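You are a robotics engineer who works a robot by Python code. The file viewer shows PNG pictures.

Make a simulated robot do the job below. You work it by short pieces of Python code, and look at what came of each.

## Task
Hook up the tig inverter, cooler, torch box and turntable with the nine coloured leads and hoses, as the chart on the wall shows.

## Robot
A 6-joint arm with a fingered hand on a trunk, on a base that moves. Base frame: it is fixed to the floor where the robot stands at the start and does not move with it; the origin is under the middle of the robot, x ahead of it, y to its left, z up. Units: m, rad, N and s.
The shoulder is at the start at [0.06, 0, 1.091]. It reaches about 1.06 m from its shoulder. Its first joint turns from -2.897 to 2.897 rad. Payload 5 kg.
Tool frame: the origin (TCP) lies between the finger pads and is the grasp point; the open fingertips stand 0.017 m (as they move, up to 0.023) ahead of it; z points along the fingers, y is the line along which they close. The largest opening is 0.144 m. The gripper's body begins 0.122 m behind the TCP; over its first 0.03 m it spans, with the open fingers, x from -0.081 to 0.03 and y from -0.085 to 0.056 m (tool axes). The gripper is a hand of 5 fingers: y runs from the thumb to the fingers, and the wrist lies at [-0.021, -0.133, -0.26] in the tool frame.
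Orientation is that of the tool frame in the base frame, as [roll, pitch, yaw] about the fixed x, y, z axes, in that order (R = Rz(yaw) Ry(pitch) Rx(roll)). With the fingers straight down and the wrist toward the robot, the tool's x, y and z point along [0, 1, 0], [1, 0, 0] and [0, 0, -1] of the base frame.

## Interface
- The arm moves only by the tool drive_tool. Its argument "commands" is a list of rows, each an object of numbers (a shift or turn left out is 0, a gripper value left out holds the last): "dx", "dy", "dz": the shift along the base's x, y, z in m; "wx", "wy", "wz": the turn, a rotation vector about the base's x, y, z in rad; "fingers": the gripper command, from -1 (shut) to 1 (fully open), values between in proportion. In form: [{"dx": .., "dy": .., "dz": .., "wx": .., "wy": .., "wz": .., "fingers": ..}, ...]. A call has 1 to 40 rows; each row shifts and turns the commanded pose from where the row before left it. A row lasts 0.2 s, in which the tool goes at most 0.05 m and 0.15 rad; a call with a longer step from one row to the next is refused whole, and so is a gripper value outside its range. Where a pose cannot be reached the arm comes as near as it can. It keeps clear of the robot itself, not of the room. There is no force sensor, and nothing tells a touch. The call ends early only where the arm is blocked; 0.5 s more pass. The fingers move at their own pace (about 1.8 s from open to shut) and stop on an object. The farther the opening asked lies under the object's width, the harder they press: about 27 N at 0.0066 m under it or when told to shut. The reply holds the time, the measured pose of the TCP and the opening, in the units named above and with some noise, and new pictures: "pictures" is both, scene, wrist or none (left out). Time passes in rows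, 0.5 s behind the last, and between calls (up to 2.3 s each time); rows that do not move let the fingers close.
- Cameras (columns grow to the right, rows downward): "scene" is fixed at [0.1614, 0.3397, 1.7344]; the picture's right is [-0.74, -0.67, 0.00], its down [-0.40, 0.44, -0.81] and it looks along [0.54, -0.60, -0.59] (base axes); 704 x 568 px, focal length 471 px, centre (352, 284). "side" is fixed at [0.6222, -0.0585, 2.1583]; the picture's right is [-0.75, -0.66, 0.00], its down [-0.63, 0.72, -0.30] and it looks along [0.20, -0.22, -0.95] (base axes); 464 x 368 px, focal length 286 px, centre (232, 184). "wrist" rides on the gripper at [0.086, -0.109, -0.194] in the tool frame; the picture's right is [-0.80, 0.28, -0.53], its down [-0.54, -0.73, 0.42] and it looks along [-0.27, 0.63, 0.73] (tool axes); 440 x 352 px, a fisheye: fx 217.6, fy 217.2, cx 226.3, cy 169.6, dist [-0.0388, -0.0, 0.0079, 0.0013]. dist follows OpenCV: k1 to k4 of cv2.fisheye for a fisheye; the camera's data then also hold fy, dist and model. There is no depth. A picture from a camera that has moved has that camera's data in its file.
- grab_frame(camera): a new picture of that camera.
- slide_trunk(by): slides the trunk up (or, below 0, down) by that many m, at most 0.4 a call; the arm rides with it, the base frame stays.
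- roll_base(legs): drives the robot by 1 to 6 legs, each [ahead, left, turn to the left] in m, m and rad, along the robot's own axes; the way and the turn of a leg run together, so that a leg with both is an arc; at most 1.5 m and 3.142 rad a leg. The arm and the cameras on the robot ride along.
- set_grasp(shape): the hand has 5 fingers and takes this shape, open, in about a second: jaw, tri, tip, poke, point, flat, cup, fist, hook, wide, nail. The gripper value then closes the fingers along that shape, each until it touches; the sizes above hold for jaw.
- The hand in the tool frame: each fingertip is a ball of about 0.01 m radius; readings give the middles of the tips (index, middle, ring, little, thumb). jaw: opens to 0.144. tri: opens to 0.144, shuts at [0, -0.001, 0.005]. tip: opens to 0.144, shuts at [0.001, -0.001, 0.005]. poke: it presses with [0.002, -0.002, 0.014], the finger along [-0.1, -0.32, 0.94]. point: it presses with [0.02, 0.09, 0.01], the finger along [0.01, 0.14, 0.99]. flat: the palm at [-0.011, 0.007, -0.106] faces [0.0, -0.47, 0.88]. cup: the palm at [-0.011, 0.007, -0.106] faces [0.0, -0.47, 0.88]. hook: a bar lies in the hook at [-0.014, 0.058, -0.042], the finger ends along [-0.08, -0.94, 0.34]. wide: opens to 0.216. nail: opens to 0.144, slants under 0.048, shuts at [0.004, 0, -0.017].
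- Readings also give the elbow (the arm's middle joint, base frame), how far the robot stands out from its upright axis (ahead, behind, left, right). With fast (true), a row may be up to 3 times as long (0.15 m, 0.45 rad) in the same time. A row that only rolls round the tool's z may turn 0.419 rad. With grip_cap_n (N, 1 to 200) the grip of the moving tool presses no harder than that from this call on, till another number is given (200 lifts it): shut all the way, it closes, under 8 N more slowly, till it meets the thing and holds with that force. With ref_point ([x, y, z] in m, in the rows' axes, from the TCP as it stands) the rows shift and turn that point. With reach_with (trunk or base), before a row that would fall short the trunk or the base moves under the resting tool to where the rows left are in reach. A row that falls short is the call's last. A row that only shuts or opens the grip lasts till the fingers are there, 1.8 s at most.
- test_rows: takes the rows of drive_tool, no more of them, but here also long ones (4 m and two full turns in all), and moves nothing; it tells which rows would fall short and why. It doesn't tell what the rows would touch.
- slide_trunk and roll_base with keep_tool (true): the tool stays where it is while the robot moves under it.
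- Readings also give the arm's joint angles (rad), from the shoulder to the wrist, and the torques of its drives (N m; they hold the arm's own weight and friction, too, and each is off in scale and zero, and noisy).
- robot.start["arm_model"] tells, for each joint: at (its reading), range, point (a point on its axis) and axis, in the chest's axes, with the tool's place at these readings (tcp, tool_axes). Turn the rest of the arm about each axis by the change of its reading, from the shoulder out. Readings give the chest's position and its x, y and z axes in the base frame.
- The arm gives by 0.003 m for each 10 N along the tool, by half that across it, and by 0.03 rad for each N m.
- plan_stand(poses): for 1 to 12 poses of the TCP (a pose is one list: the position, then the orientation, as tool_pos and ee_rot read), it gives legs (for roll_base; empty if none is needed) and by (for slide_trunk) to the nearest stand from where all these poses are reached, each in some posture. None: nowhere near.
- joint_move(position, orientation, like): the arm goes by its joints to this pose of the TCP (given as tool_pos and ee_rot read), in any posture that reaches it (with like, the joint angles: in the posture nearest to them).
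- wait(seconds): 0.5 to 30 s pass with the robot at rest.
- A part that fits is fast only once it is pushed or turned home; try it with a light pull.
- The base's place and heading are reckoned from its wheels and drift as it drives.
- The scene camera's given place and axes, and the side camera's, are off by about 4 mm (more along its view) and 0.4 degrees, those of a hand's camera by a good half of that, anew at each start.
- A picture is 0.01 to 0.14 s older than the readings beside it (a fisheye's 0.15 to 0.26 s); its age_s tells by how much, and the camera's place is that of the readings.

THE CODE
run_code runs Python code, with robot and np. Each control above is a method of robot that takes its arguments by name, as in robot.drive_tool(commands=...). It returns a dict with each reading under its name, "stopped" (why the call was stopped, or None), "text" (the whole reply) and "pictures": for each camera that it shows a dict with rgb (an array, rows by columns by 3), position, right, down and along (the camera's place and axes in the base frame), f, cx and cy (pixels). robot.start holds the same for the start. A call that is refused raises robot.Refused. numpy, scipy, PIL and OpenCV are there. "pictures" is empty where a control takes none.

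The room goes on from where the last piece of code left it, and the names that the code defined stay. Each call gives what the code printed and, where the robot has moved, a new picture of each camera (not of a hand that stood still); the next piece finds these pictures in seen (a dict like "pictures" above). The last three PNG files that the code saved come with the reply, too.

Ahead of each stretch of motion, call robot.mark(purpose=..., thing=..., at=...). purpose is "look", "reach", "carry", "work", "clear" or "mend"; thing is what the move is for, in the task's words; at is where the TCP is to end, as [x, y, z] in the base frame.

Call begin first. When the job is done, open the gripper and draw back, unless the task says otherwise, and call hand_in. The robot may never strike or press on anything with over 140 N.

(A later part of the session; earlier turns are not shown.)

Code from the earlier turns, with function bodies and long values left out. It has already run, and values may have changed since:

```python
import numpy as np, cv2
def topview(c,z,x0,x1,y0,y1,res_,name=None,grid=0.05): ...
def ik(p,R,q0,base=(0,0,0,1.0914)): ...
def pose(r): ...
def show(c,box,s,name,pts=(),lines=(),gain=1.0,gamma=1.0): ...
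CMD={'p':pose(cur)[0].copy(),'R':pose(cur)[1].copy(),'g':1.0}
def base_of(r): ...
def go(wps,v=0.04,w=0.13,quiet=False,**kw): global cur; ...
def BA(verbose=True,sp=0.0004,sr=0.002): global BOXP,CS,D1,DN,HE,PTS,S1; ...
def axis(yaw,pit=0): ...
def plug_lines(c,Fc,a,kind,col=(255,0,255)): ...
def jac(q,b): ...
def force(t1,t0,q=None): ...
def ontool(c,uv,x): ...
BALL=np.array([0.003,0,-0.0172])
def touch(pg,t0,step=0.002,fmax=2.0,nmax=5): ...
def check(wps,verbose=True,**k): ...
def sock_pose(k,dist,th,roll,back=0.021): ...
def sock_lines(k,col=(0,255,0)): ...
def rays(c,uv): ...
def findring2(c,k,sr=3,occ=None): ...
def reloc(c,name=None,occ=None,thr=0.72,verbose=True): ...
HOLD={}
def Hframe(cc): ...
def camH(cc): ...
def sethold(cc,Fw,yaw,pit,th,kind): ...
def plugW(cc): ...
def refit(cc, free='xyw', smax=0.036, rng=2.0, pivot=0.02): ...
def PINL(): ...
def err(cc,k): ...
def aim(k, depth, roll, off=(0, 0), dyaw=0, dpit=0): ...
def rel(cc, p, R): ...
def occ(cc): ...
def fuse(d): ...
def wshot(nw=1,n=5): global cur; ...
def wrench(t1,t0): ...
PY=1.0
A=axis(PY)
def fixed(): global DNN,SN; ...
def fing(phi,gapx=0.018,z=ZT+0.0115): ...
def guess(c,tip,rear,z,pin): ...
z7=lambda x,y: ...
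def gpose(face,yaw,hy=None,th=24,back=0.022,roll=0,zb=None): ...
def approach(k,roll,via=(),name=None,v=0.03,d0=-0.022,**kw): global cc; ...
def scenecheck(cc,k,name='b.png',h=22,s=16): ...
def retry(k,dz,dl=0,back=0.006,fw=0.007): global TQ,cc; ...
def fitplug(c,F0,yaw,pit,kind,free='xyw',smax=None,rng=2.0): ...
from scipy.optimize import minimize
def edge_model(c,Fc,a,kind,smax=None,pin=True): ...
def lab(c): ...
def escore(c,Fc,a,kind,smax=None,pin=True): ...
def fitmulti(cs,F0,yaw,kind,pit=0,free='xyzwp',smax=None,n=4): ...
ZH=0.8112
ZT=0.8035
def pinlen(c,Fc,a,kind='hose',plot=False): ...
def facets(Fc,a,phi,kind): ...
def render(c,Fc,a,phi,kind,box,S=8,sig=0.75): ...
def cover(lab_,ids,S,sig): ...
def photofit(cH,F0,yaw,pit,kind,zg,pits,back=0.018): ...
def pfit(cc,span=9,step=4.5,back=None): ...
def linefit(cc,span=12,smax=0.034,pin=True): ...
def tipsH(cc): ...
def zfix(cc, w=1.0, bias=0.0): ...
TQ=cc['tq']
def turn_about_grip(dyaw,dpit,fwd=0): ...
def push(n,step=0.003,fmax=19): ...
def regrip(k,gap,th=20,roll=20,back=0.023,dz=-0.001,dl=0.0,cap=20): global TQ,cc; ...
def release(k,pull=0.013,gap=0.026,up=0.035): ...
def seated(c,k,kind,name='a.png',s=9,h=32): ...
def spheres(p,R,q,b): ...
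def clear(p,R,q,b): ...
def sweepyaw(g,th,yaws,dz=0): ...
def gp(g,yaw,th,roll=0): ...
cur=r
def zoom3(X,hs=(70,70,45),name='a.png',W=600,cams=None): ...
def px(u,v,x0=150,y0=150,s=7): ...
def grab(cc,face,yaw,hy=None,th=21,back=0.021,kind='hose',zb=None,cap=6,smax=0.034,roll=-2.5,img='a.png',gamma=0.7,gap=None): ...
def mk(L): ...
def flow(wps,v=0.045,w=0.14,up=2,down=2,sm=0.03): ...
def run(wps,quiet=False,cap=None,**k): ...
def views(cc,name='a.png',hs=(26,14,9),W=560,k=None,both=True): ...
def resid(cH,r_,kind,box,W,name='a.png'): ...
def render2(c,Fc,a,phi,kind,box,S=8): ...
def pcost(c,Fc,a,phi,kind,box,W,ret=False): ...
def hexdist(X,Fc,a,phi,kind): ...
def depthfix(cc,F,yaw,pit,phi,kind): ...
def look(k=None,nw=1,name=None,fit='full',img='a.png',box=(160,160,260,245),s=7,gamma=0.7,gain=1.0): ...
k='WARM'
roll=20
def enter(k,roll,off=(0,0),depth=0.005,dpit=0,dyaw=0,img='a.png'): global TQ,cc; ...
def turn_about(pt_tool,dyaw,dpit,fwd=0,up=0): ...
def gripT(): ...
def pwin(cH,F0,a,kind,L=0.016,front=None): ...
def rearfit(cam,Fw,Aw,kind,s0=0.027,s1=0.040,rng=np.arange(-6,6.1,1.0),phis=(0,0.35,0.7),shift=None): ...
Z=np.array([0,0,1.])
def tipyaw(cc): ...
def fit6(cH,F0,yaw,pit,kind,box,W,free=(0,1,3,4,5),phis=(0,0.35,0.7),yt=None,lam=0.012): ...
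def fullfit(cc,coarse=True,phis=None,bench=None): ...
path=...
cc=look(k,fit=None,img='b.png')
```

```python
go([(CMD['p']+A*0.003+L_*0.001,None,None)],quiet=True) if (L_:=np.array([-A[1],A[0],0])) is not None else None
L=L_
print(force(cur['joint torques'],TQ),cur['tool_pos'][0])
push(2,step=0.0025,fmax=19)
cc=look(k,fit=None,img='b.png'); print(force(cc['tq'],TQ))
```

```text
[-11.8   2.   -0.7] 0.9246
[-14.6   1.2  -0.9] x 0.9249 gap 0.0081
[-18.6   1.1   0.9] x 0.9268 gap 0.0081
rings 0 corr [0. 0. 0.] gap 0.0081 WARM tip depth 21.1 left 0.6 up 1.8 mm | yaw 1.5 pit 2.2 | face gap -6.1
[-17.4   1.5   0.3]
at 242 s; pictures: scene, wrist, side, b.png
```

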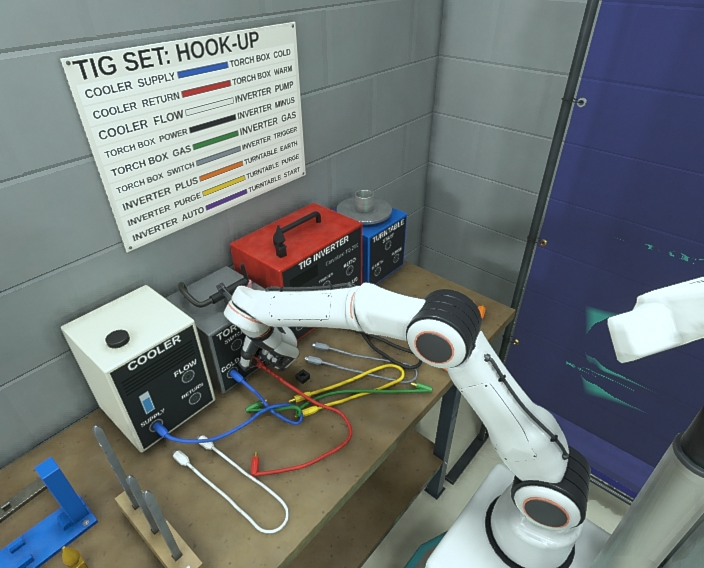

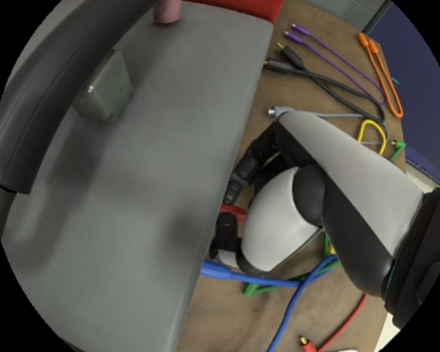

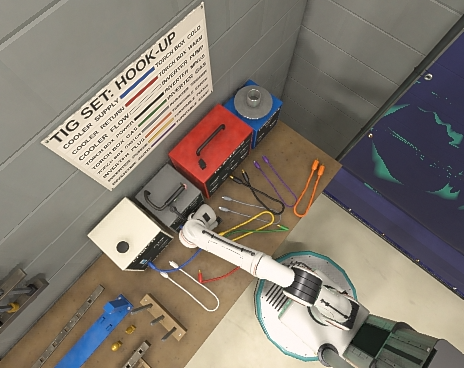

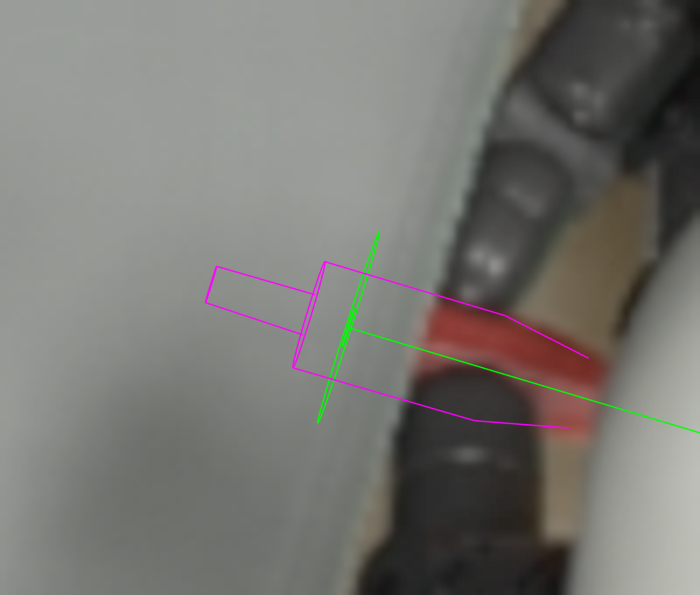

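```python
release(k,pull=0.014)
c=wshot(); cc=reloc(c); seated(cc,k,'hose','a.png'); fixed()
topview(SN,ZT+0.005,0.5,1.0,-0.5,0.3,0.0008,'b.png');
```

```text
pull [ 8.7  2.4 -0.5] moved -3.3
reloc [ 0.2  0.3  0.  -0.2  0.1  0.1] SWITCH:0.75(0.1,-0.0)
at 246 s; pictures: scene, wrist, side, a.png, b.png
```

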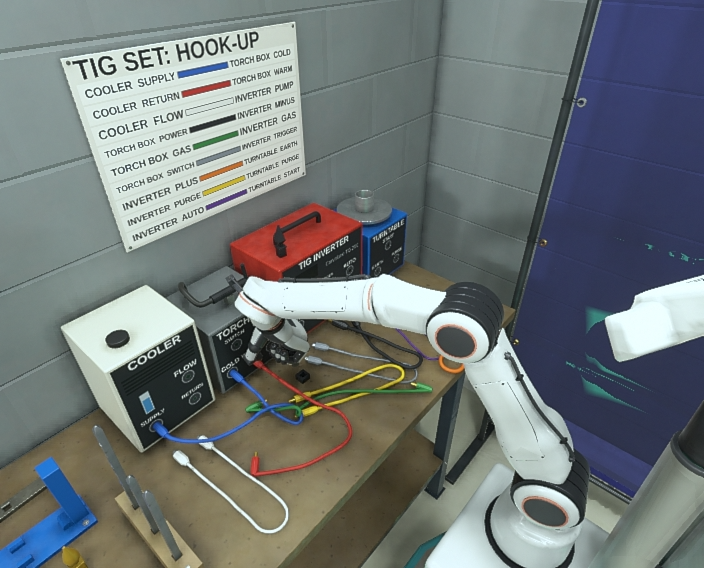

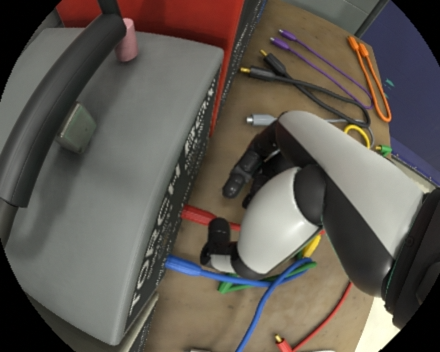

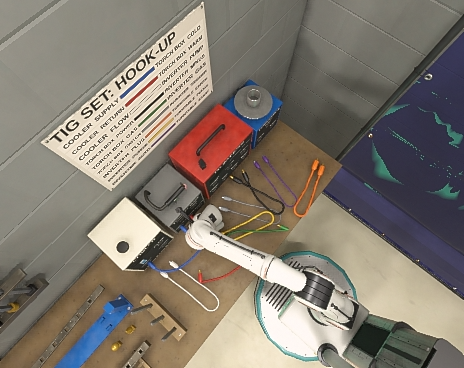

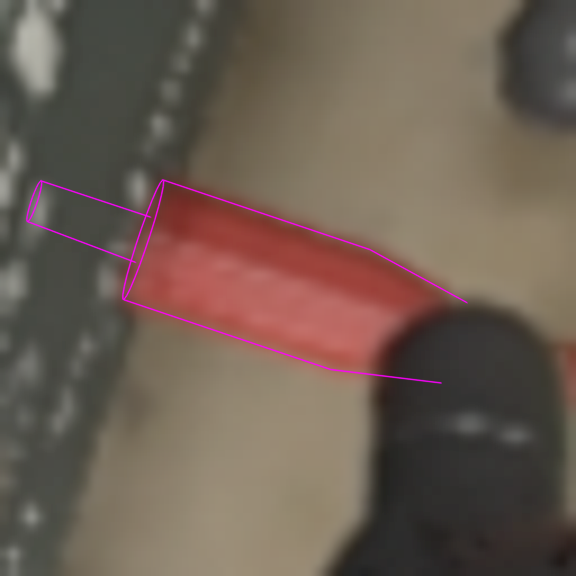

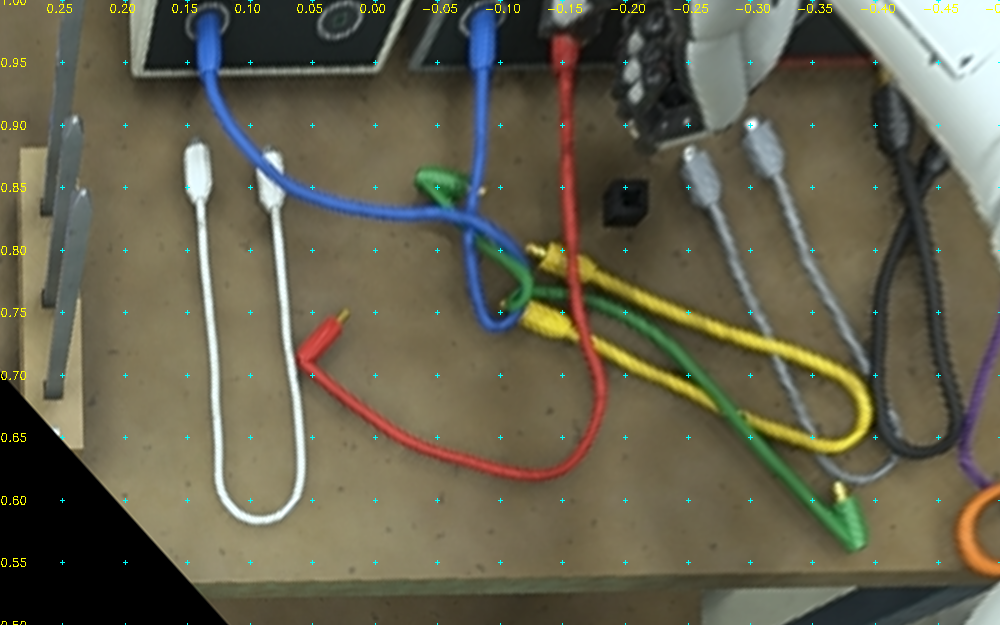

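```python
f=fitmulti([SN,DNN],np.array([0.742,0.031,ZH]),-42,'hose',free='xyw'); print(f)
pg,Rp=gpose(f[0],f[1],f[1],21,0.022,-2.5)
robot.mark(purpose='reach',thing='red hose plug',at=pg.tolist())
run([gp([0.85,-0.09,0.925],-8,22,14)+(0.024,),gp([0.76,0.02,0.90],-33,21,3)+(0.024,),(pg+[0,0,0.03],Rp,0.024,0.03)])
c=wshot(); cc=reloc(c)
f=fitplug(cc,f[0],f[1],0,'hose',rng=3); print(f)
show(cc,(150,150,290,280),7,'b.png',lines=plug_lines(cc,f[0],axis(f[1]),'hose'),gamma=0.7);
```

```text
(array([0.7404, 0.0338, 0.8112]), np.float64(-42.629230005262414), 0.0, np.float64(5.144035357457499))
rows 10 ikerr 0.0000 jump 0.21 marg 0.41 qend [-0.72  0.86  1.05 -1.32  2.45  2.22] clear {'w1-file': -10, 'w2-file': -8, 'fore-file': 24}
Traceback (most recent call last):
  File "code126", line 4, in <module>
    run([gp([0.85,-0.09,0.925],-8,22,14)+(0.024,),gp([0.76,0.02,0.90],-33,21,3)+(0.024,),(pg+[0,0,0.03],Rp,0.024,0.03)])
    ~~~^^^^^^^^^^^^^^^^^^^^^^^^^^^^^^^^^^^^^^^^^^^^^^^^^^^^^^^^^^^^^^^^^^^^^^^^^^^^^^^^^^^^^^^^^^^^^^^^^^^^^^^^^^^^^^^^^
  File "code100", line 21, in run
    if not check(fl,w=0.149,verbose=not quiet): raise RuntimeError('check')
                                                ^^^^^^^^^^^^^^^^^^^^^^^^^^^
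RuntimeError: check
at 246 s; pictures: none, as the robot has not moved
```

```python
for hy,th,r_ in ((-30,21,-2.5),(-25,21,-2.5),(-20,21,-2.5),(-30,24,0),(-25,24,0)):
    pg,Rp=gpose(f[0],f[1],hy,th,0.022,r_); print(hy,th,end=' ')
    check(flow([gp([0.84,-0.09,0.925],-5,22,14)+(0.024,),gp([0.75,0.02,0.89],hy*0.8,th,6)+(0.024,),(pg+[0,0,0.03],Rp,0.024,0.03),(pg,Rp)]),w=0.149)
```

```text
-30 21 rows 10 ikerr 0.0000 jump 0.16 marg 0.68 qend [-0.76  0.79  1.24 -1.21  2.14  2.32] clear {'w1-file': -9, 'w2-file': -7, 'fore-file': 16}
-25 21 rows 10 ikerr 0.0000 jump 0.14 marg 0.68 qend [-0.78  0.75  1.31 -1.2   2.05  2.32] clear {'w1-file': -16, 'w2-file': -13, 'fore-file': 21}
-20 21 rows 10 ikerr 0.0000 jump 0.12 marg 0.68 qend [-0.79  0.72  1.38 -1.2   1.97  2.33] clear {'w1-file': -15, 'w2-file': -13, 'fore-file': 29}
-30 24 rows 10 ikerr 0.0000 jump 0.15 marg 0.57 qend [-0.78  0.76  1.31 -1.18  2.05  2.44] clear {'w1-file': -15, 'w2-file': -13, 'fore-file': 20}
-25 24 rows 10 ikerr 0.0000 jump 0.13 marg 0.57 qend [-0.79  0.72  1.37 -1.17  1.97  2.44] clear {'w1-file': -15, 'w2-file': -13, 'fore-file': 28}
at 246 s; pictures: none, as the robot has not moved
```

```python
q0=np.array(cur['joint angles']); bb=base_of(cur)
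def clr(p,R,q=None):
    q=q0 if q is None else q
    q,e=ik(p,R,q,bb); c=clear(p,R,q,bb); kmin=min(c,key=c.get); return q,e,kmin,round(c[kmin]*1e3)
qq=np.array([-0.76,0.79,0,1.24,-1.21,2.14,2.32])
for hy in (-55,-48,-42):
    for th in (17,19,21):
        print(hy,th,[(r_,)+clr(*gpose(f[0],f[1],hy,th,0.022,r_),qq)[2:] for r_ in (-2.5,1,4)])
qq=np.array([-0.6,0.6,0,1.4,-1.0,1.5,2.0])
for th in (13,16,19,22):
    print('RETURN th',th,[(r_,)+clr(*gp(PTS['RETURN']-A*0.016,1,th,r_),qq)[2:] for r_ in (20,25,30,35)])
```

```text
-55 17 [(-2.5, 'w1-file', 1), (1, 'w1-file', 13), (4, 'w1-file', 22)]
-55 19 [(-2.5, 'w1-file', -3), (1, 'w1-file', 9), (4, 'w1-file', 14)]
-55 21 [(-2.5, 'w1-file', -6), (1, 'w1-file', 3), (4, 'w1-file', 6)]
-48 17 [(-2.5, 'w1-file', 1), (1, 'w1-file', 6), (4, 'w1-file', 14)]
-48 19 [(-2.5, 'w1-file', -7), (1, 'w1-file', -1), (4, 'w1-file', 6)]
-48 21 [(-2.5, 'w1-file', -15), (1, 'w1-file', -9), (4, 'w1-file', -1)]
-42 17 [(-2.5, 'w1-file', -9), (1, 'w1-file', 1), (4, 'w1-file', 11)]
-42 19 [(-2.5, 'w1-file', -16), (1, 'w1-file', -6), (4, 'w1-file', 5)]
-42 21 [(-2.5, 'w1-file', -22), (1, 'w1-file', -11), (4, 'w1-file', 0)]
RETURN th 13 [(20, 'cam-cool', -1), (25, 'cam-cool', 1), (30, 'cam-cool', 2), (35, 'cam-cool', 1)]
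RETURN th 16 [(20, 'cam-cool', 1), (25, 'cam-cool', 3), (30, 'cam-cool', 4), (35, 'cam-cool', 3)]
RETURN th 19 [(20, 'cam-cool', 2), (25, 'cam-cool', 4), (30, 'cam-cool', 5), (35, 'cam-cool', 4)]
RETURN th 22 [(20, 'cam-cool', 4), (25, 'cam-cool', 6), (30, 'cam-cool', 7), (35, 'cam-cool', 6)]
at 246 s; pictures: none, as the robot has not moved
```

```python
hy,th,r_=-53,17,0
pg,Rp=gpose(f[0],f[1],hy,th,0.022,r_)
path=[gp([0.85,-0.09,0.925],-15,20,16)+(0.023,),gp([0.745,0.02,0.885],-48,17,8)+(0.023,),gp(pg+Rp@BALL+[0,0,0.028],hy,th,r_+1)+(0.023,0.03)]
check(flow(path+[(pg,Rp)]),w=0.149)
robot.mark(purpose='reach',thing='red hose plug',at=pg.tolist())
run(path)
c=wshot(); cc=reloc(c)
f=fitplug(cc,f[0],f[1],0,'hose',rng=3); print(f)
show(cc,(150,150,290,280),7,'b.png',lines=plug_lines(cc,f[0],axis(f[1]),'hose'),gamma=0.7);
```

```text
rows 11 ikerr 0.0000 jump 0.16 marg 0.42 qend [-0.67  0.91  1.   -1.16  2.43  2.34] clear {'w1-file': 10, 'w2-file': 13}
rows 10 ikerr 0.0000 jump 0.17 marg 0.38 qend [-0.67  0.87  1.   -1.2   2.48  2.3 ] clear {'w1-file': 14, 'w2-file': 16}
t248.6 tcp [0.7269 0.0502 0.8202] err mm [ 1.2  3.  -1.7] rot [-0.2 -0.  -0.2] gap 0.0235 q [-0.67  0.88  0.98 -1.21  2.5   2.29]
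reloc [0. 0. 0. 0. 0. 0.] 
(array([0.7392, 0.0333, 0.8112]), np.float64(-42.950352431104406), 0.0, np.float64(4.413790254109353))
at 249 s; pictures: scene, wrist, side, b.png
```

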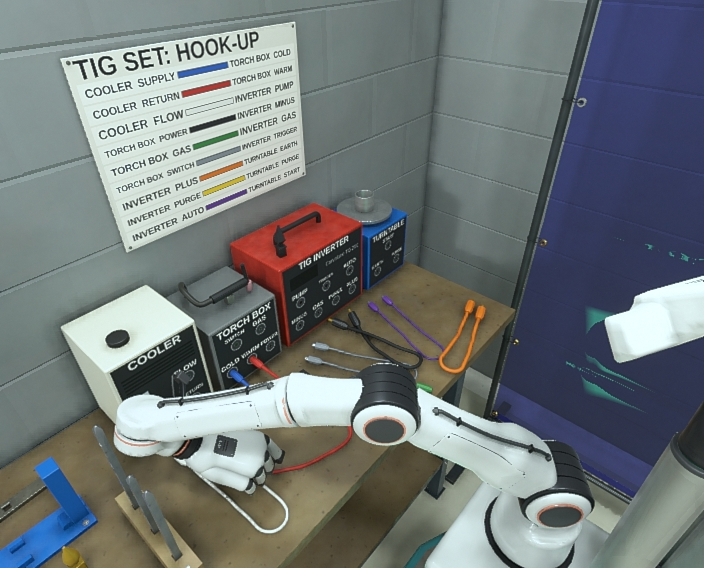

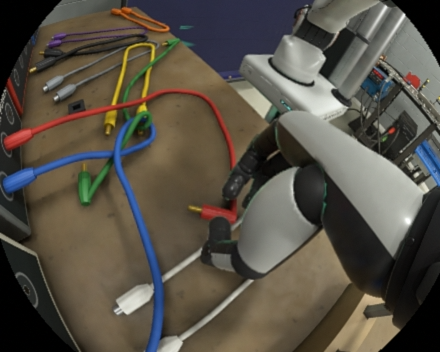

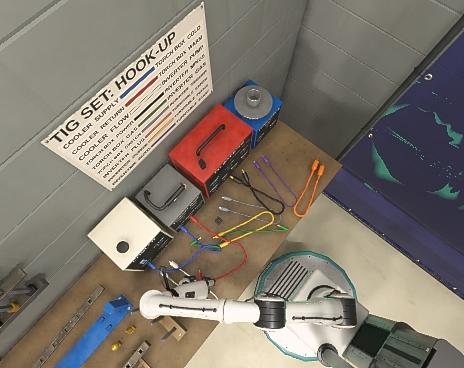

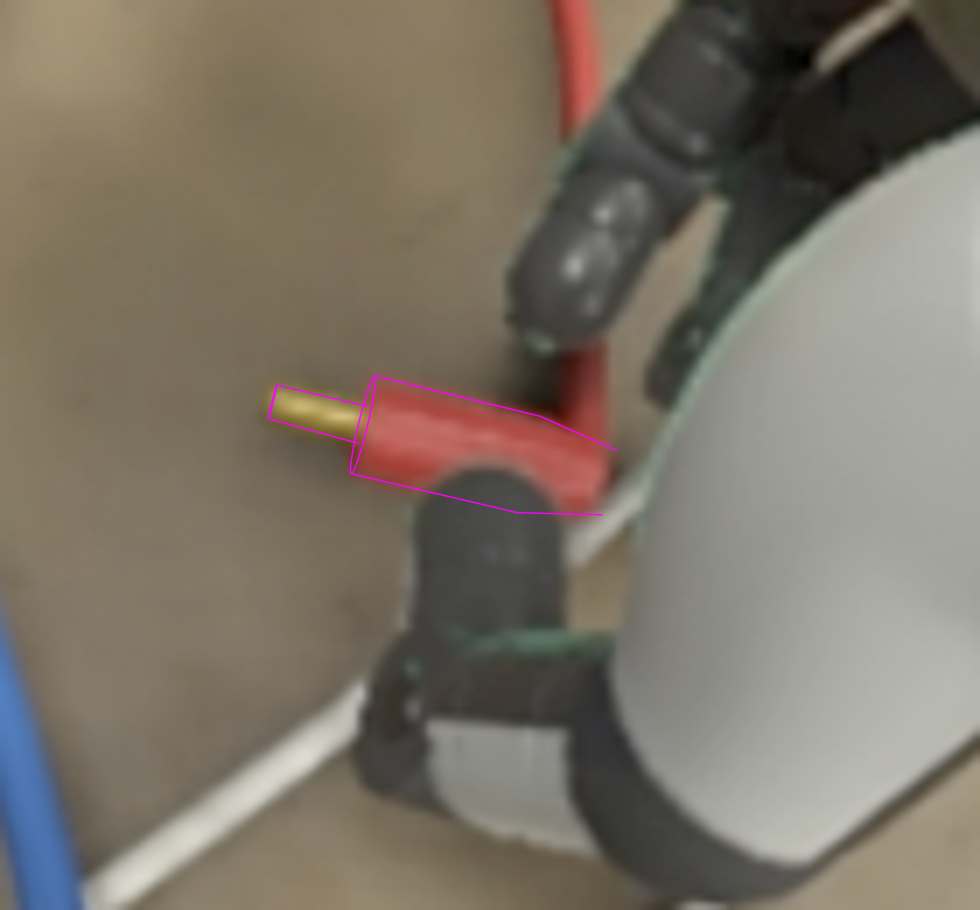

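```python
def grab(cc,face,yaw,hy=None,th=21,back=0.022,kind='hose',zb=None,cap=6,cap2=25,smax=0.034,roll=-2.5,img='a.png',gamma=0.7,gap=None,side=0):
    pg,Rp=gpose(face,yaw,hy,th,back,roll,0.8105 if zb is None else zb); t0=cc['tq']; HOLD['back']=back; pg=pg+side*axis(yaw+90)
    path=[rel(cc,pg+[0,0,0.016],Rp)+(gap,0.012),rel(cc,pg,Rp)+(None,0.0055)]
    if cc['tp'][2]<pg[2]+0.02: path=path[1:]
    assert check(path,verbose=False),'check'
    go(path,quiet=True); tp,tR=pose(cur); print('down',force(cur['joint torques'],t0),'tips',(tp+np.array(cur['fingertips'])[[0,4]]@tR.T).round(4).tolist())
    go([(None,None,-1)],grip_cap_n=cap,quiet=True); g1=cur['finger_gap']
    if cap2: go([(None,None,-1)],grip_cap_n=cap2,quiet=True)
    c=wshot(); c1=reloc(c,verbose=False); print('gap',g1,c['gap'])
    hyaw=yaw if hy is None else hy; g=c1['tp']+c1['tR']@c['tips'][[0,4]].mean(0); g[2]=face[2]
    best=max([fitplug(c1,g+axis(w)*back,w,0,kind,smax=smax,rng=2.5) for w in {yaw,hyaw+3,(yaw+hyaw)/2}],key=lambda f:f[3])
    sethold(c1,best[0],best[1],0,th,kind); fullfit(c1,False,bench=face[2]); HOLD.update(zb=0.001,dyaw=0)
    show(c1,(165,165,265,255),7,img,lines=plug_lines(c1,*plugW(c1),kind),gamma=gamma)
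    return c1
cc=grab(cc,f[0],f[1],-53,17,0.0205,roll=0,side=-0.001)
```

```text
down [1.  1.  6.1] tips [[0.7065, 0.0332, 0.8117], [0.7413, 0.0621, 0.8133]]
gap 0.0126 0.0101
bench: dz bias 2.7 dyaw -5.4
bench: dz bias 2.7 dyaw -5.4
fit 2.19 F [18.9  1.7 15.3] yaw 3.7 (tips 9.2) pit -0.2 phi 40 contact [7.  6.9] back 19.1 sink 3.3
at 254 s; pictures: scene, wrist, side, a.png
```

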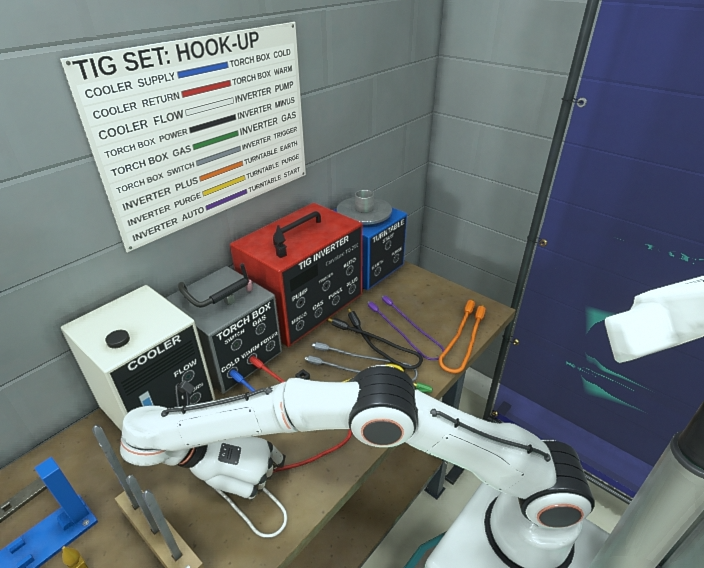

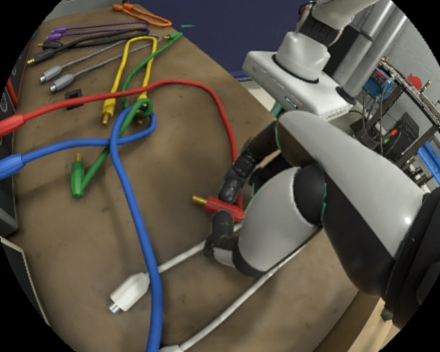

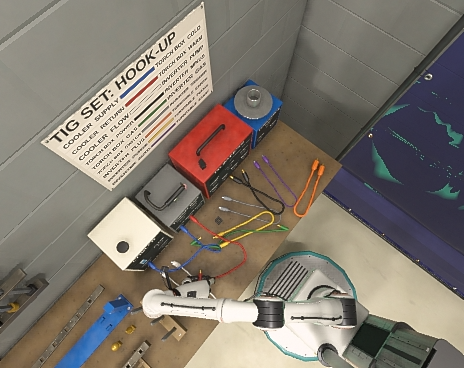

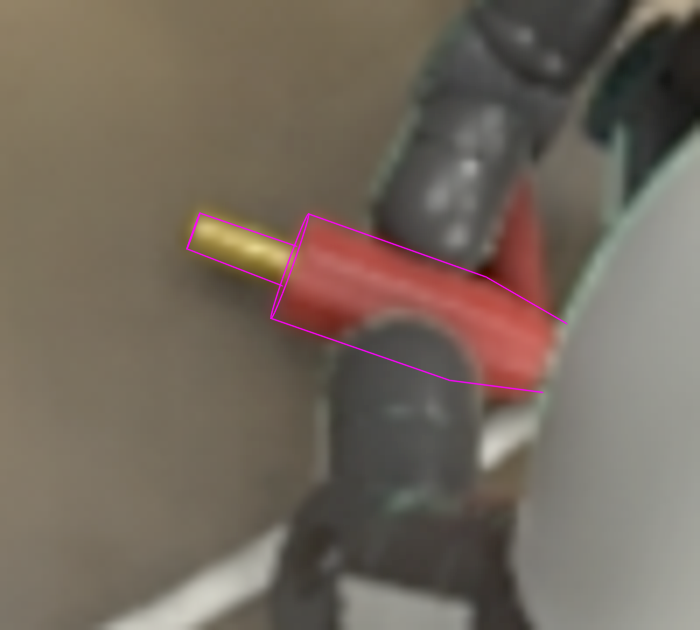

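```python
k='RETURN'; roll=30; g0=CMD['p']+CMD['R']@BALL
robot.mark(purpose='carry',thing='red hose plug',at=aim(k,0.0,roll)[0].tolist())
path=[gp(g0+[0,-0.001,0.012],-53,17,1)+(-1,0.012),gp([0.75,0.025,0.87],-40,17,14)+(-1,),gp([0.83,0.035,0.895],-10,18,28)+(-1,),aim(k,-0.024,roll,off=(0,0.008),dpit=2)+(-1,0.03),aim(k,-0.012,roll,dpit=2)+(-1,0.012)]
run(path,cap=11,up=1,down=1)
cc=look(k,img='b.png')
```

```text
rows 12 ikerr 0.0000 jump 0.19 marg 0.46 qend [-0.46  0.62  1.28 -0.63  1.31  1.98] clear {'cam-cool': 14, 'w1-file': 17, 'w2-file': 20}
t256.4 tcp [0.8931 0.0544 0.8446] err mm [ 1.   2.  -2.3] rot [-0.   0.2  0. ] gap 0.0075 q [-0.46  0.62  1.27 -0.63  1.32  1.97]
rings 2 corr [-0.2  0.8  0.2] gap 0.0075 fit 2.33 F [18.1  1.2 10.7] yaw 2.3 (tips 4.1) pit -0.0 phi 14 contact [7.1 7.5] back 19.2 sink 6.7
RETURN tip depth -11.6 left 4.6 up -6.1 mm | yaw -1.2 pit 1.3 | face gap 26.6
at 257 s; pictures: scene, wrist, side, b.png
```

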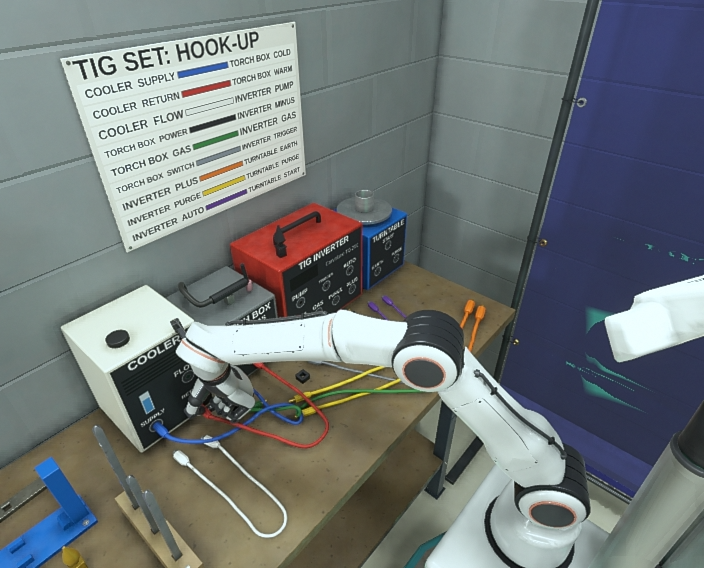

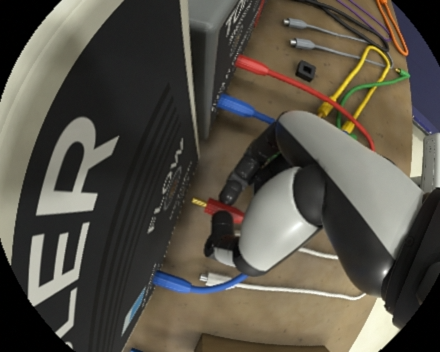

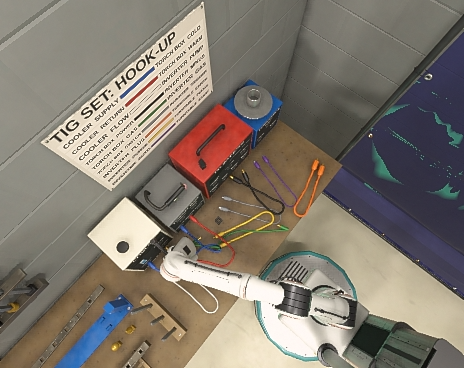

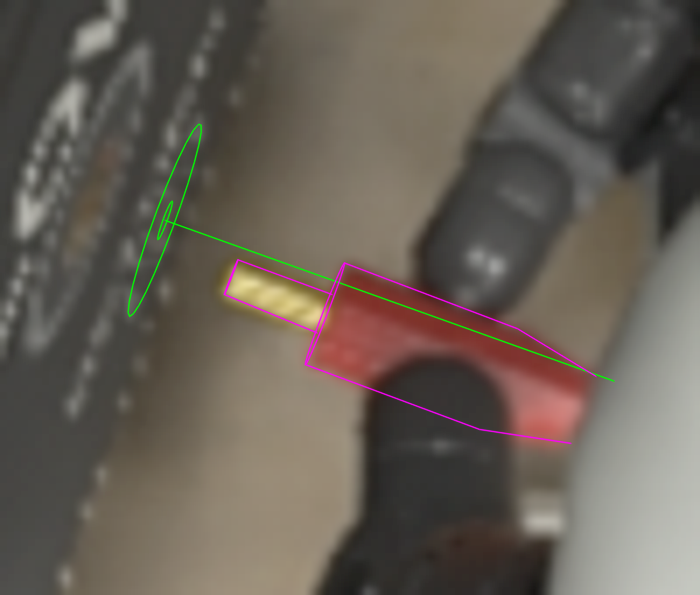

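```python
fixed(); views(cc,k=k); Fw,Aw=plugW(cc); print(tipsH(cc)*1e3)
print('red',rearfit(SN,Fw,Aw,'hose'),rearfit(SN,Fw,Aw,'hose',0.032,0.041))
print('refs',[rearfit(SN,PTS[kk],A,'hose',0.006,0.022,shift=Z) for kk in('SUPPLY','WARM')])
for kk in('SUPPLY','WARM','COLD'):
    fb_=fitplug(cc,PTS[kk],PY,0,'hose',free='xyw',rng=1.5); print(kk,np.round((fb_[0]-PTS[kk])*1e3,1),np.round(fb_[1:],1))
```

```text
[[ -0.1169 -12.8     16.7999]
 [ -2.144   15.6     17.9578]]
red (np.float64(-1.85), np.float64(6.0), 81) (np.float64(-2.63), np.float64(8.4), 57)
refs [(np.float64(2.86), np.float64(4.8), 107), (np.float64(5.85), np.float64(18.0), 77)]
SUPPLY [-0.7 -0.3  0. ] [3.4 0.  4.5]
WARM [-0.8  0.4  0. ] [1.1 0.  4.4]
COLD [-0.2 -0.7  0. ] [-2.5  0.   4.5]
at 257 s; pictures: a.png
```

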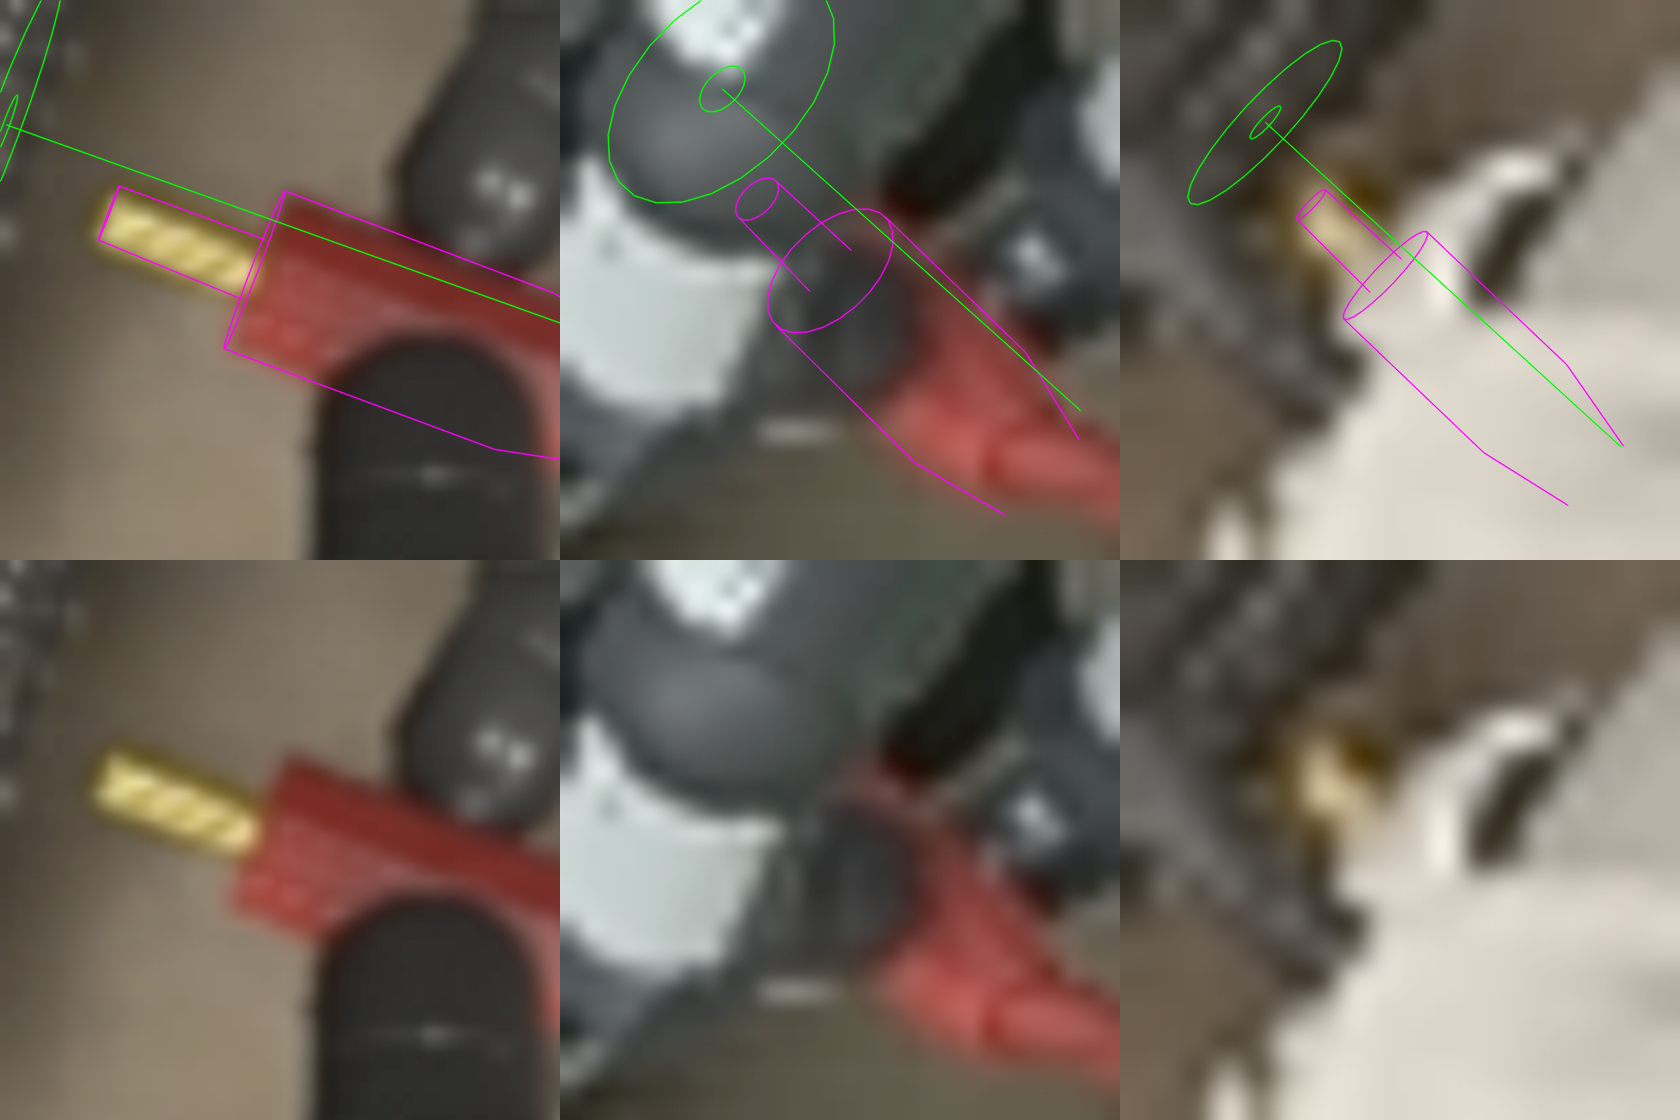

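```python
assert check([rel(cc,*aim(k,0.021,roll,dpit=2))])
go([rel(cc,*aim(k,-0.005,roll,dpit=2))+(None,0.008)],quiet=True)
cc=look(k,fit='fine',img=None)
enter(k,roll,dpit=2,img='b.png')
```

```text
rows 1 ikerr 0.0000 jump 0.12 marg 1.10 qend [-0.43  0.69  1.15 -0.64  1.35  1.9 ] clear {'cam-cool': 11, 'thumb-cool': 17, 'knuckle-torch': 19, 'stalk-cool': 28}
rings 0 corr [0. 0. 0.] gap 0.0075 fit 2.18 F [18.1  1.2 10.8] yaw 2.4 (tips 4.1) pit -0.1 phi 14 contact [7.1 7.5] back 19.2 sink 6.6
RETURN tip depth -4.9 left -0.8 up -0.5 mm | yaw -0.3 pit 2.2 | face gap 19.9
force [-2.1  0.6 -0.9]
rings 0 corr [0. 0. 0.] gap 0.0072 RETURN tip depth 4.5 left -0.6 up 0.2 mm | yaw 0.2 pit 2.2 | face gap 10.5
force [-2.6  0.3 -0.6]
at 260 s; pictures: scene, wrist, side, b.png
```

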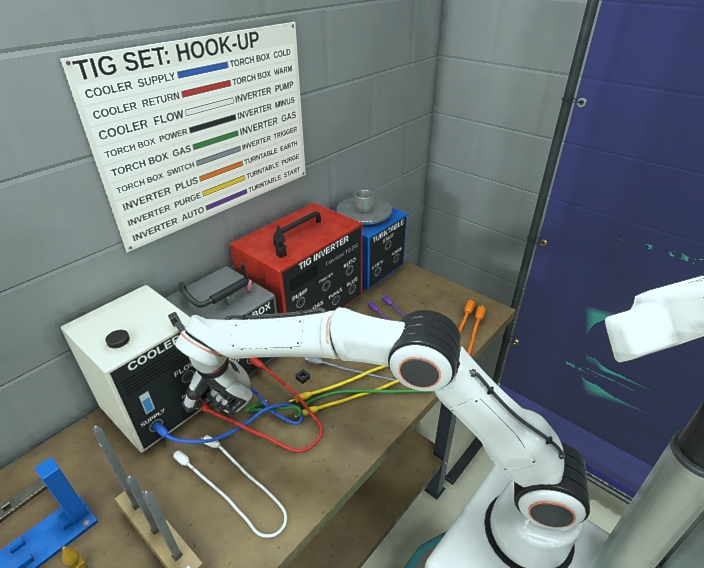

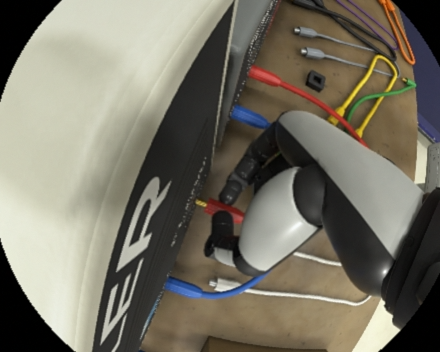

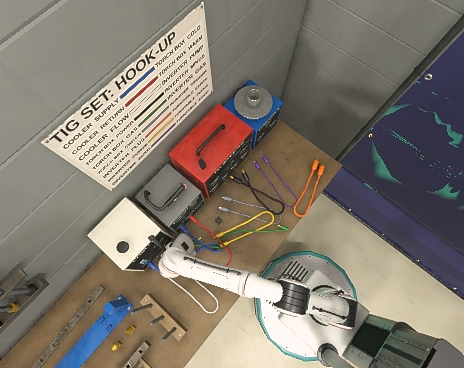

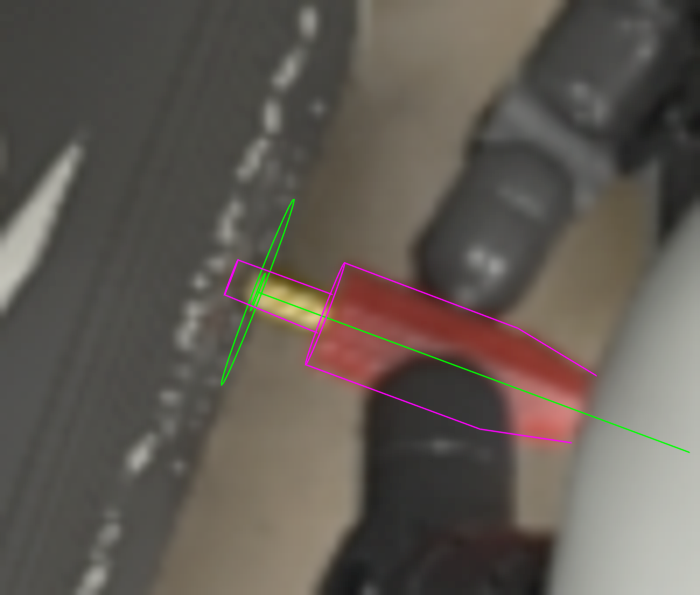

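```python
go([(CMD['p']+A*0.003,None,-1)],quiet=True); print(force(cur['joint torques'],TQ),cur['finger_gap'])
go([(CMD['p']+A*0.003,None,-1)],grip_cap_n=27,quiet=True); print(force(cur['joint torques'],TQ),cur['finger_gap'])
push(4,fmax=19)
cc=look(k,fit=None,img='b.png'); print(force(cc['tq'],TQ))
```

```text
[-2.   0.7 -0.6] 0.0072
[-3.6 -0.6 -0.6] 0.007
[-8.5 -0.5 -0.1] x 0.9153 gap 0.0065
[-9.9 -0.3 -1.3] x 0.9190 gap 0.0064
[-8.5 -1.  -0.5] x 0.9212 gap 0.0064
[-12.7  -1.3  -0.9] x 0.9228 gap 0.0064
rings 0 corr [0. 0. 0.] gap 0.0064 RETURN tip depth 17.5 left -0.6 up -1.0 mm | yaw -0.1 pit 1.9 | face gap -2.5
[-12.2  -0.8  -0.9]
at 264 s; pictures: scene, wrist, side, b.png
```

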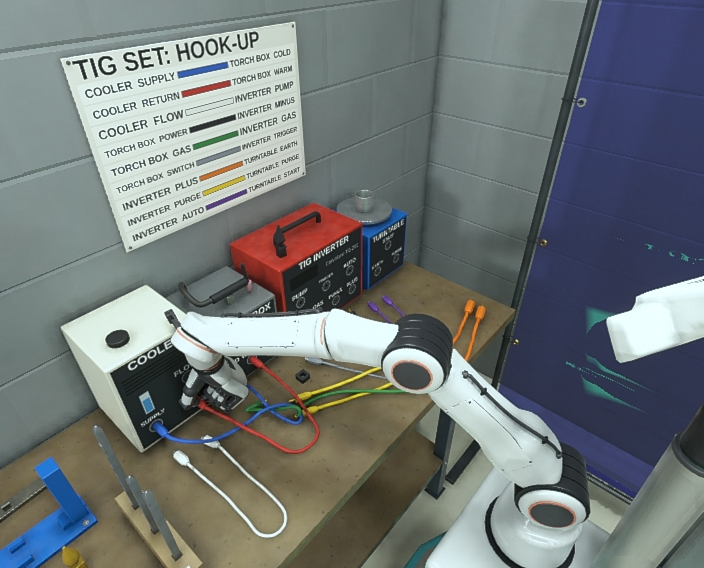

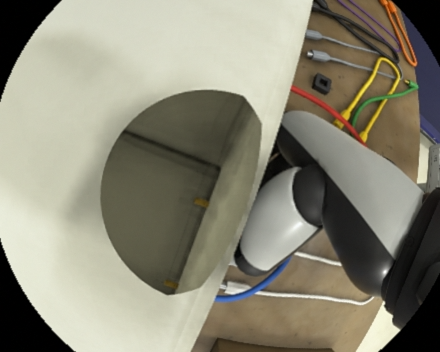

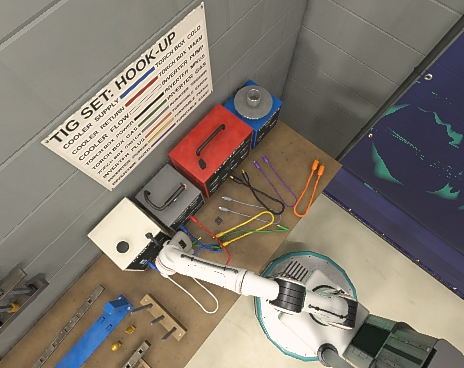

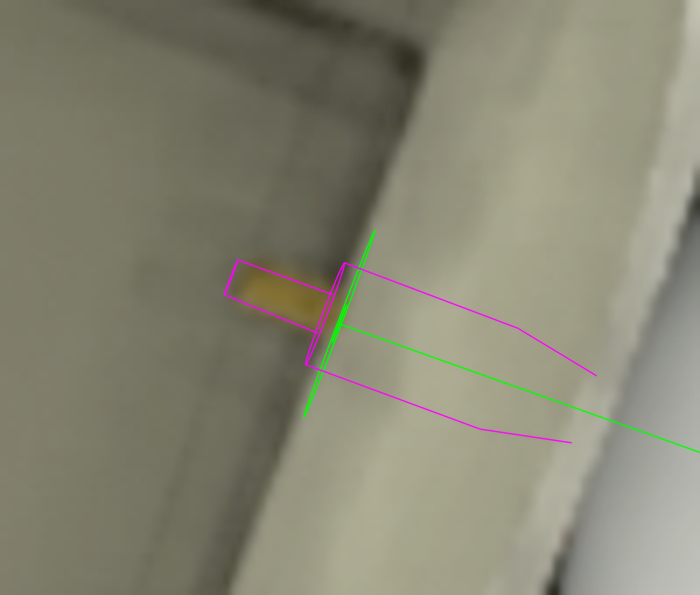

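```python
push(1,step=0.003)
release(k,pull=0.013)
c=wshot(); cc=reloc(c); seated(cc,k,'hose','a.png'); fixed()
topview(SN,ZT+0.005,0.5,1.0,-0.85,0.3,0.0008,'b.png');
```

```text
[-16.5  -2.2  -2.8] x 0.9241 gap 0.0064
pull [ 7.9  0.4 -2.9] moved -2.0
reloc [0. 0. 0. 0. 0. 0.]
at 268 s; pictures: scene, wrist, side, a.png, b.png
```

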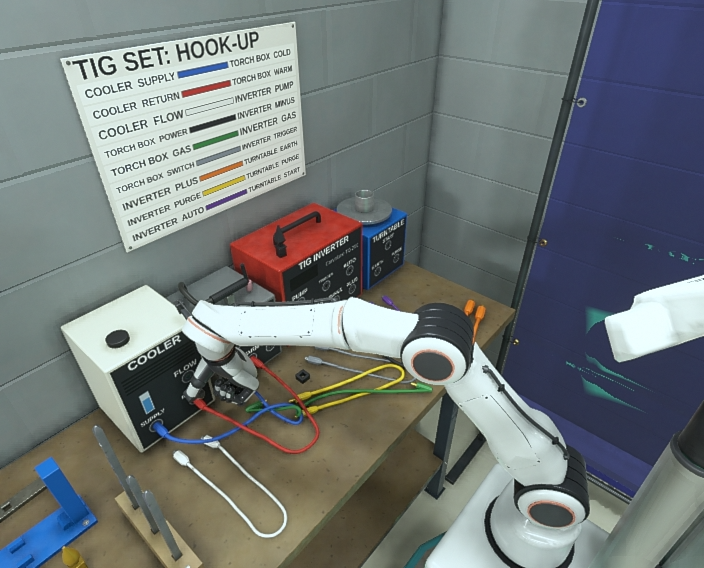

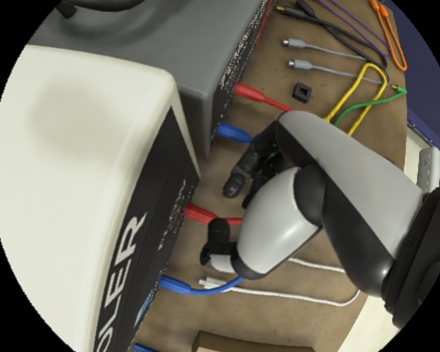

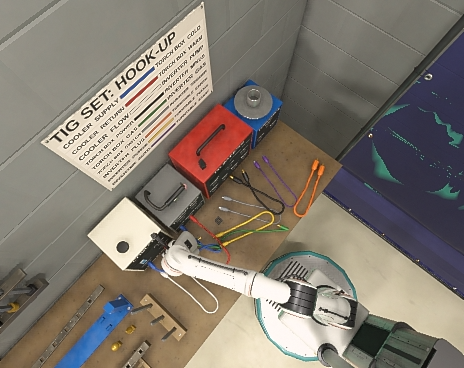

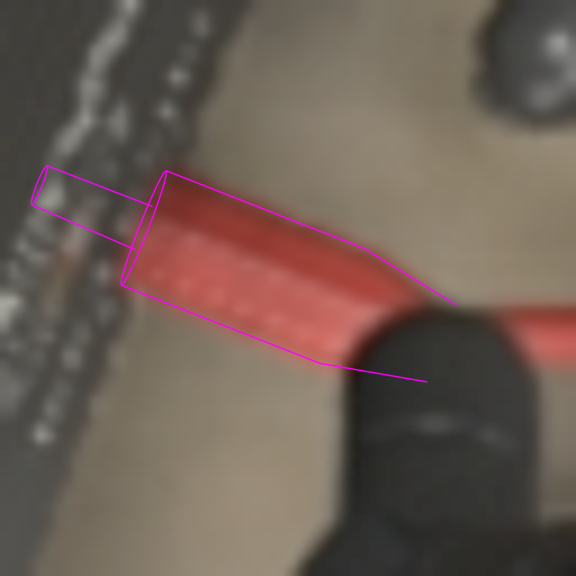

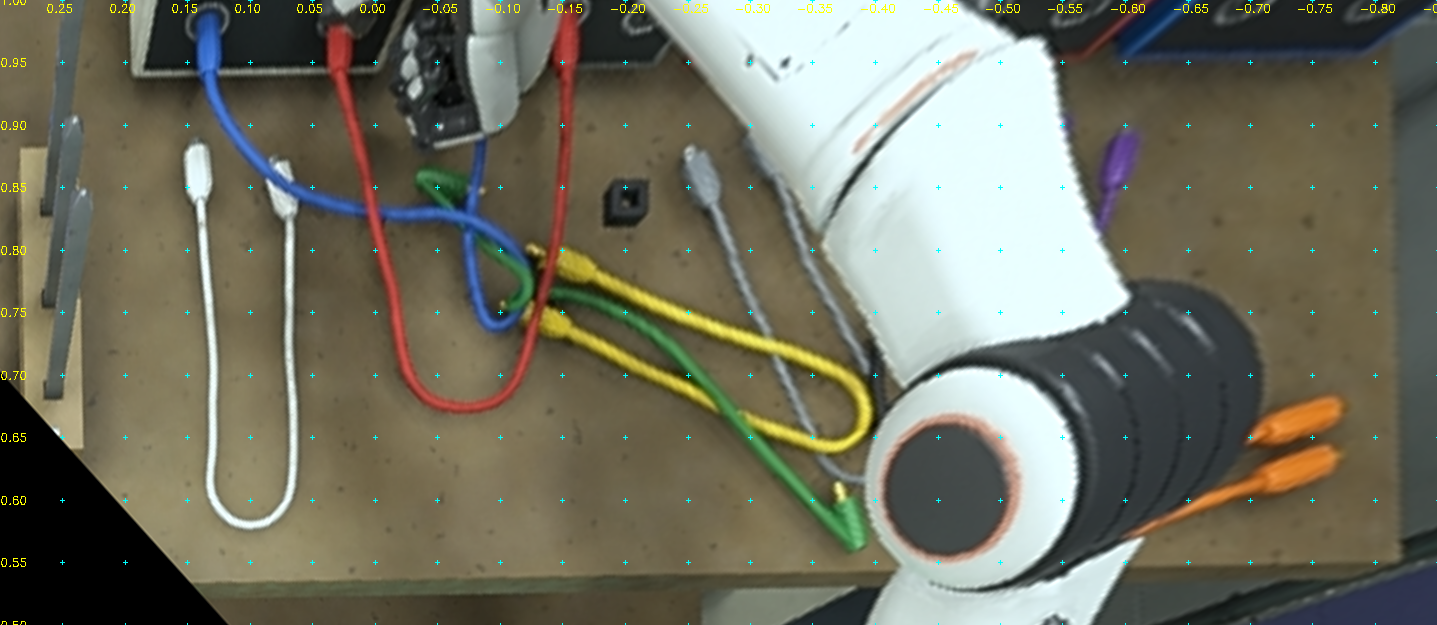

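```python
N2=np.array([0.598,-0.372,ZH])
for hy in (15,0,-15):
  for th in (12,20):
    pg,Rp=gpose(N2,19,hy,th,0.0,-2.5)
    print(hy,th,end=' '); check(flow([gp([0.82,-0.02,0.94],0,20,22),gp([0.64,-0.33,0.90],hy,th,5),(pg+[0,0,0.03],Rp),(pg,Rp)]),w=0.149)
```

```text
15 12 rows 15 ikerr 0.0137 jump 0.18 marg 0.00 qend [ 0.07 -0.21  2.57 -1.26  0.8   1.93] clear {}
15 20 rows 15 ikerr 0.0370 jump 0.14 marg 0.00 qend [ 0.11 -0.22  2.57 -1.27  0.7   2.02] clear {}
0 12 rows 15 ikerr 0.0000 jump 0.14 marg 0.04 qend [-0.02 -0.15  2.53 -1.27  1.01  2.11] clear {}
0 20 rows 15 ikerr 0.0146 jump 0.15 marg 0.00 qend [-0.02 -0.17  2.57 -1.34  0.94  2.29] clear {}
-15 12 rows 15 ikerr 0.0000 jump 0.12 marg 0.15 qend [-0.06 -0.03  2.41 -1.2   1.21  2.2 ] clear {}
-15 20 rows 15 ikerr 0.0000 jump 0.12 marg 0.06 qend [-0.09 -0.08  2.51 -1.3   1.14  2.43] clear {}
at 268 s; pictures: none, as the robot has not moved
```

```python
robot.mark(purpose='reach',thing='green hose plug',at=gp([0.585,-0.38,0.8112],0,8,-2.5)[0].tolist())
run([gp([0.82,-0.02,0.94],0,18,22)+(0.028,),gp([0.64,-0.34,0.89],0,8,3)+(0.028,),gp([0.598,-0.384,0.845],0,7,-2.5)+(0.028,0.03)])
c=wshot(); cc=reloc(c)
f=fitplug(cc,N2,19,0,'hose',rng=4); print(f)
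show(cc,(150,150,290,280),7,'b.png',lines=plug_lines(cc,f[0],axis(f[1]),'hose'),gamma=0.7);
topview(cc,ZT+0.005,0.53,0.70,-0.46,-0.26,0.00025,'a.png',grid=0.02);
```

```text
rows 16 ikerr 0.0000 jump 0.10 marg 0.13 qend [ 0.02 -0.17  2.43 -1.19  1.13  1.84] clear {}
t272.4 tcp [ 0.598  -0.3844  0.8275] err mm [ 0.9  0.4 -0.1] rot [ 0.2 -0.1  0. ] gap 0.0284 q [ 0.02 -0.18  2.43 -1.18  1.14  1.84]
reloc [ 0.3  0.2  0.3 -0.5 -1.7  1.4] PLUS:0.95(0.1,0.1) EARTH:0.95(-0.0,-0.0)
(array([ 0.5988, -0.3723,  0.8112]), np.float64(19.738068431054142), 0.0, np.float64(3.6636087472954317))
at 273 s; pictures: scene, wrist, side, b.png, a.png
```

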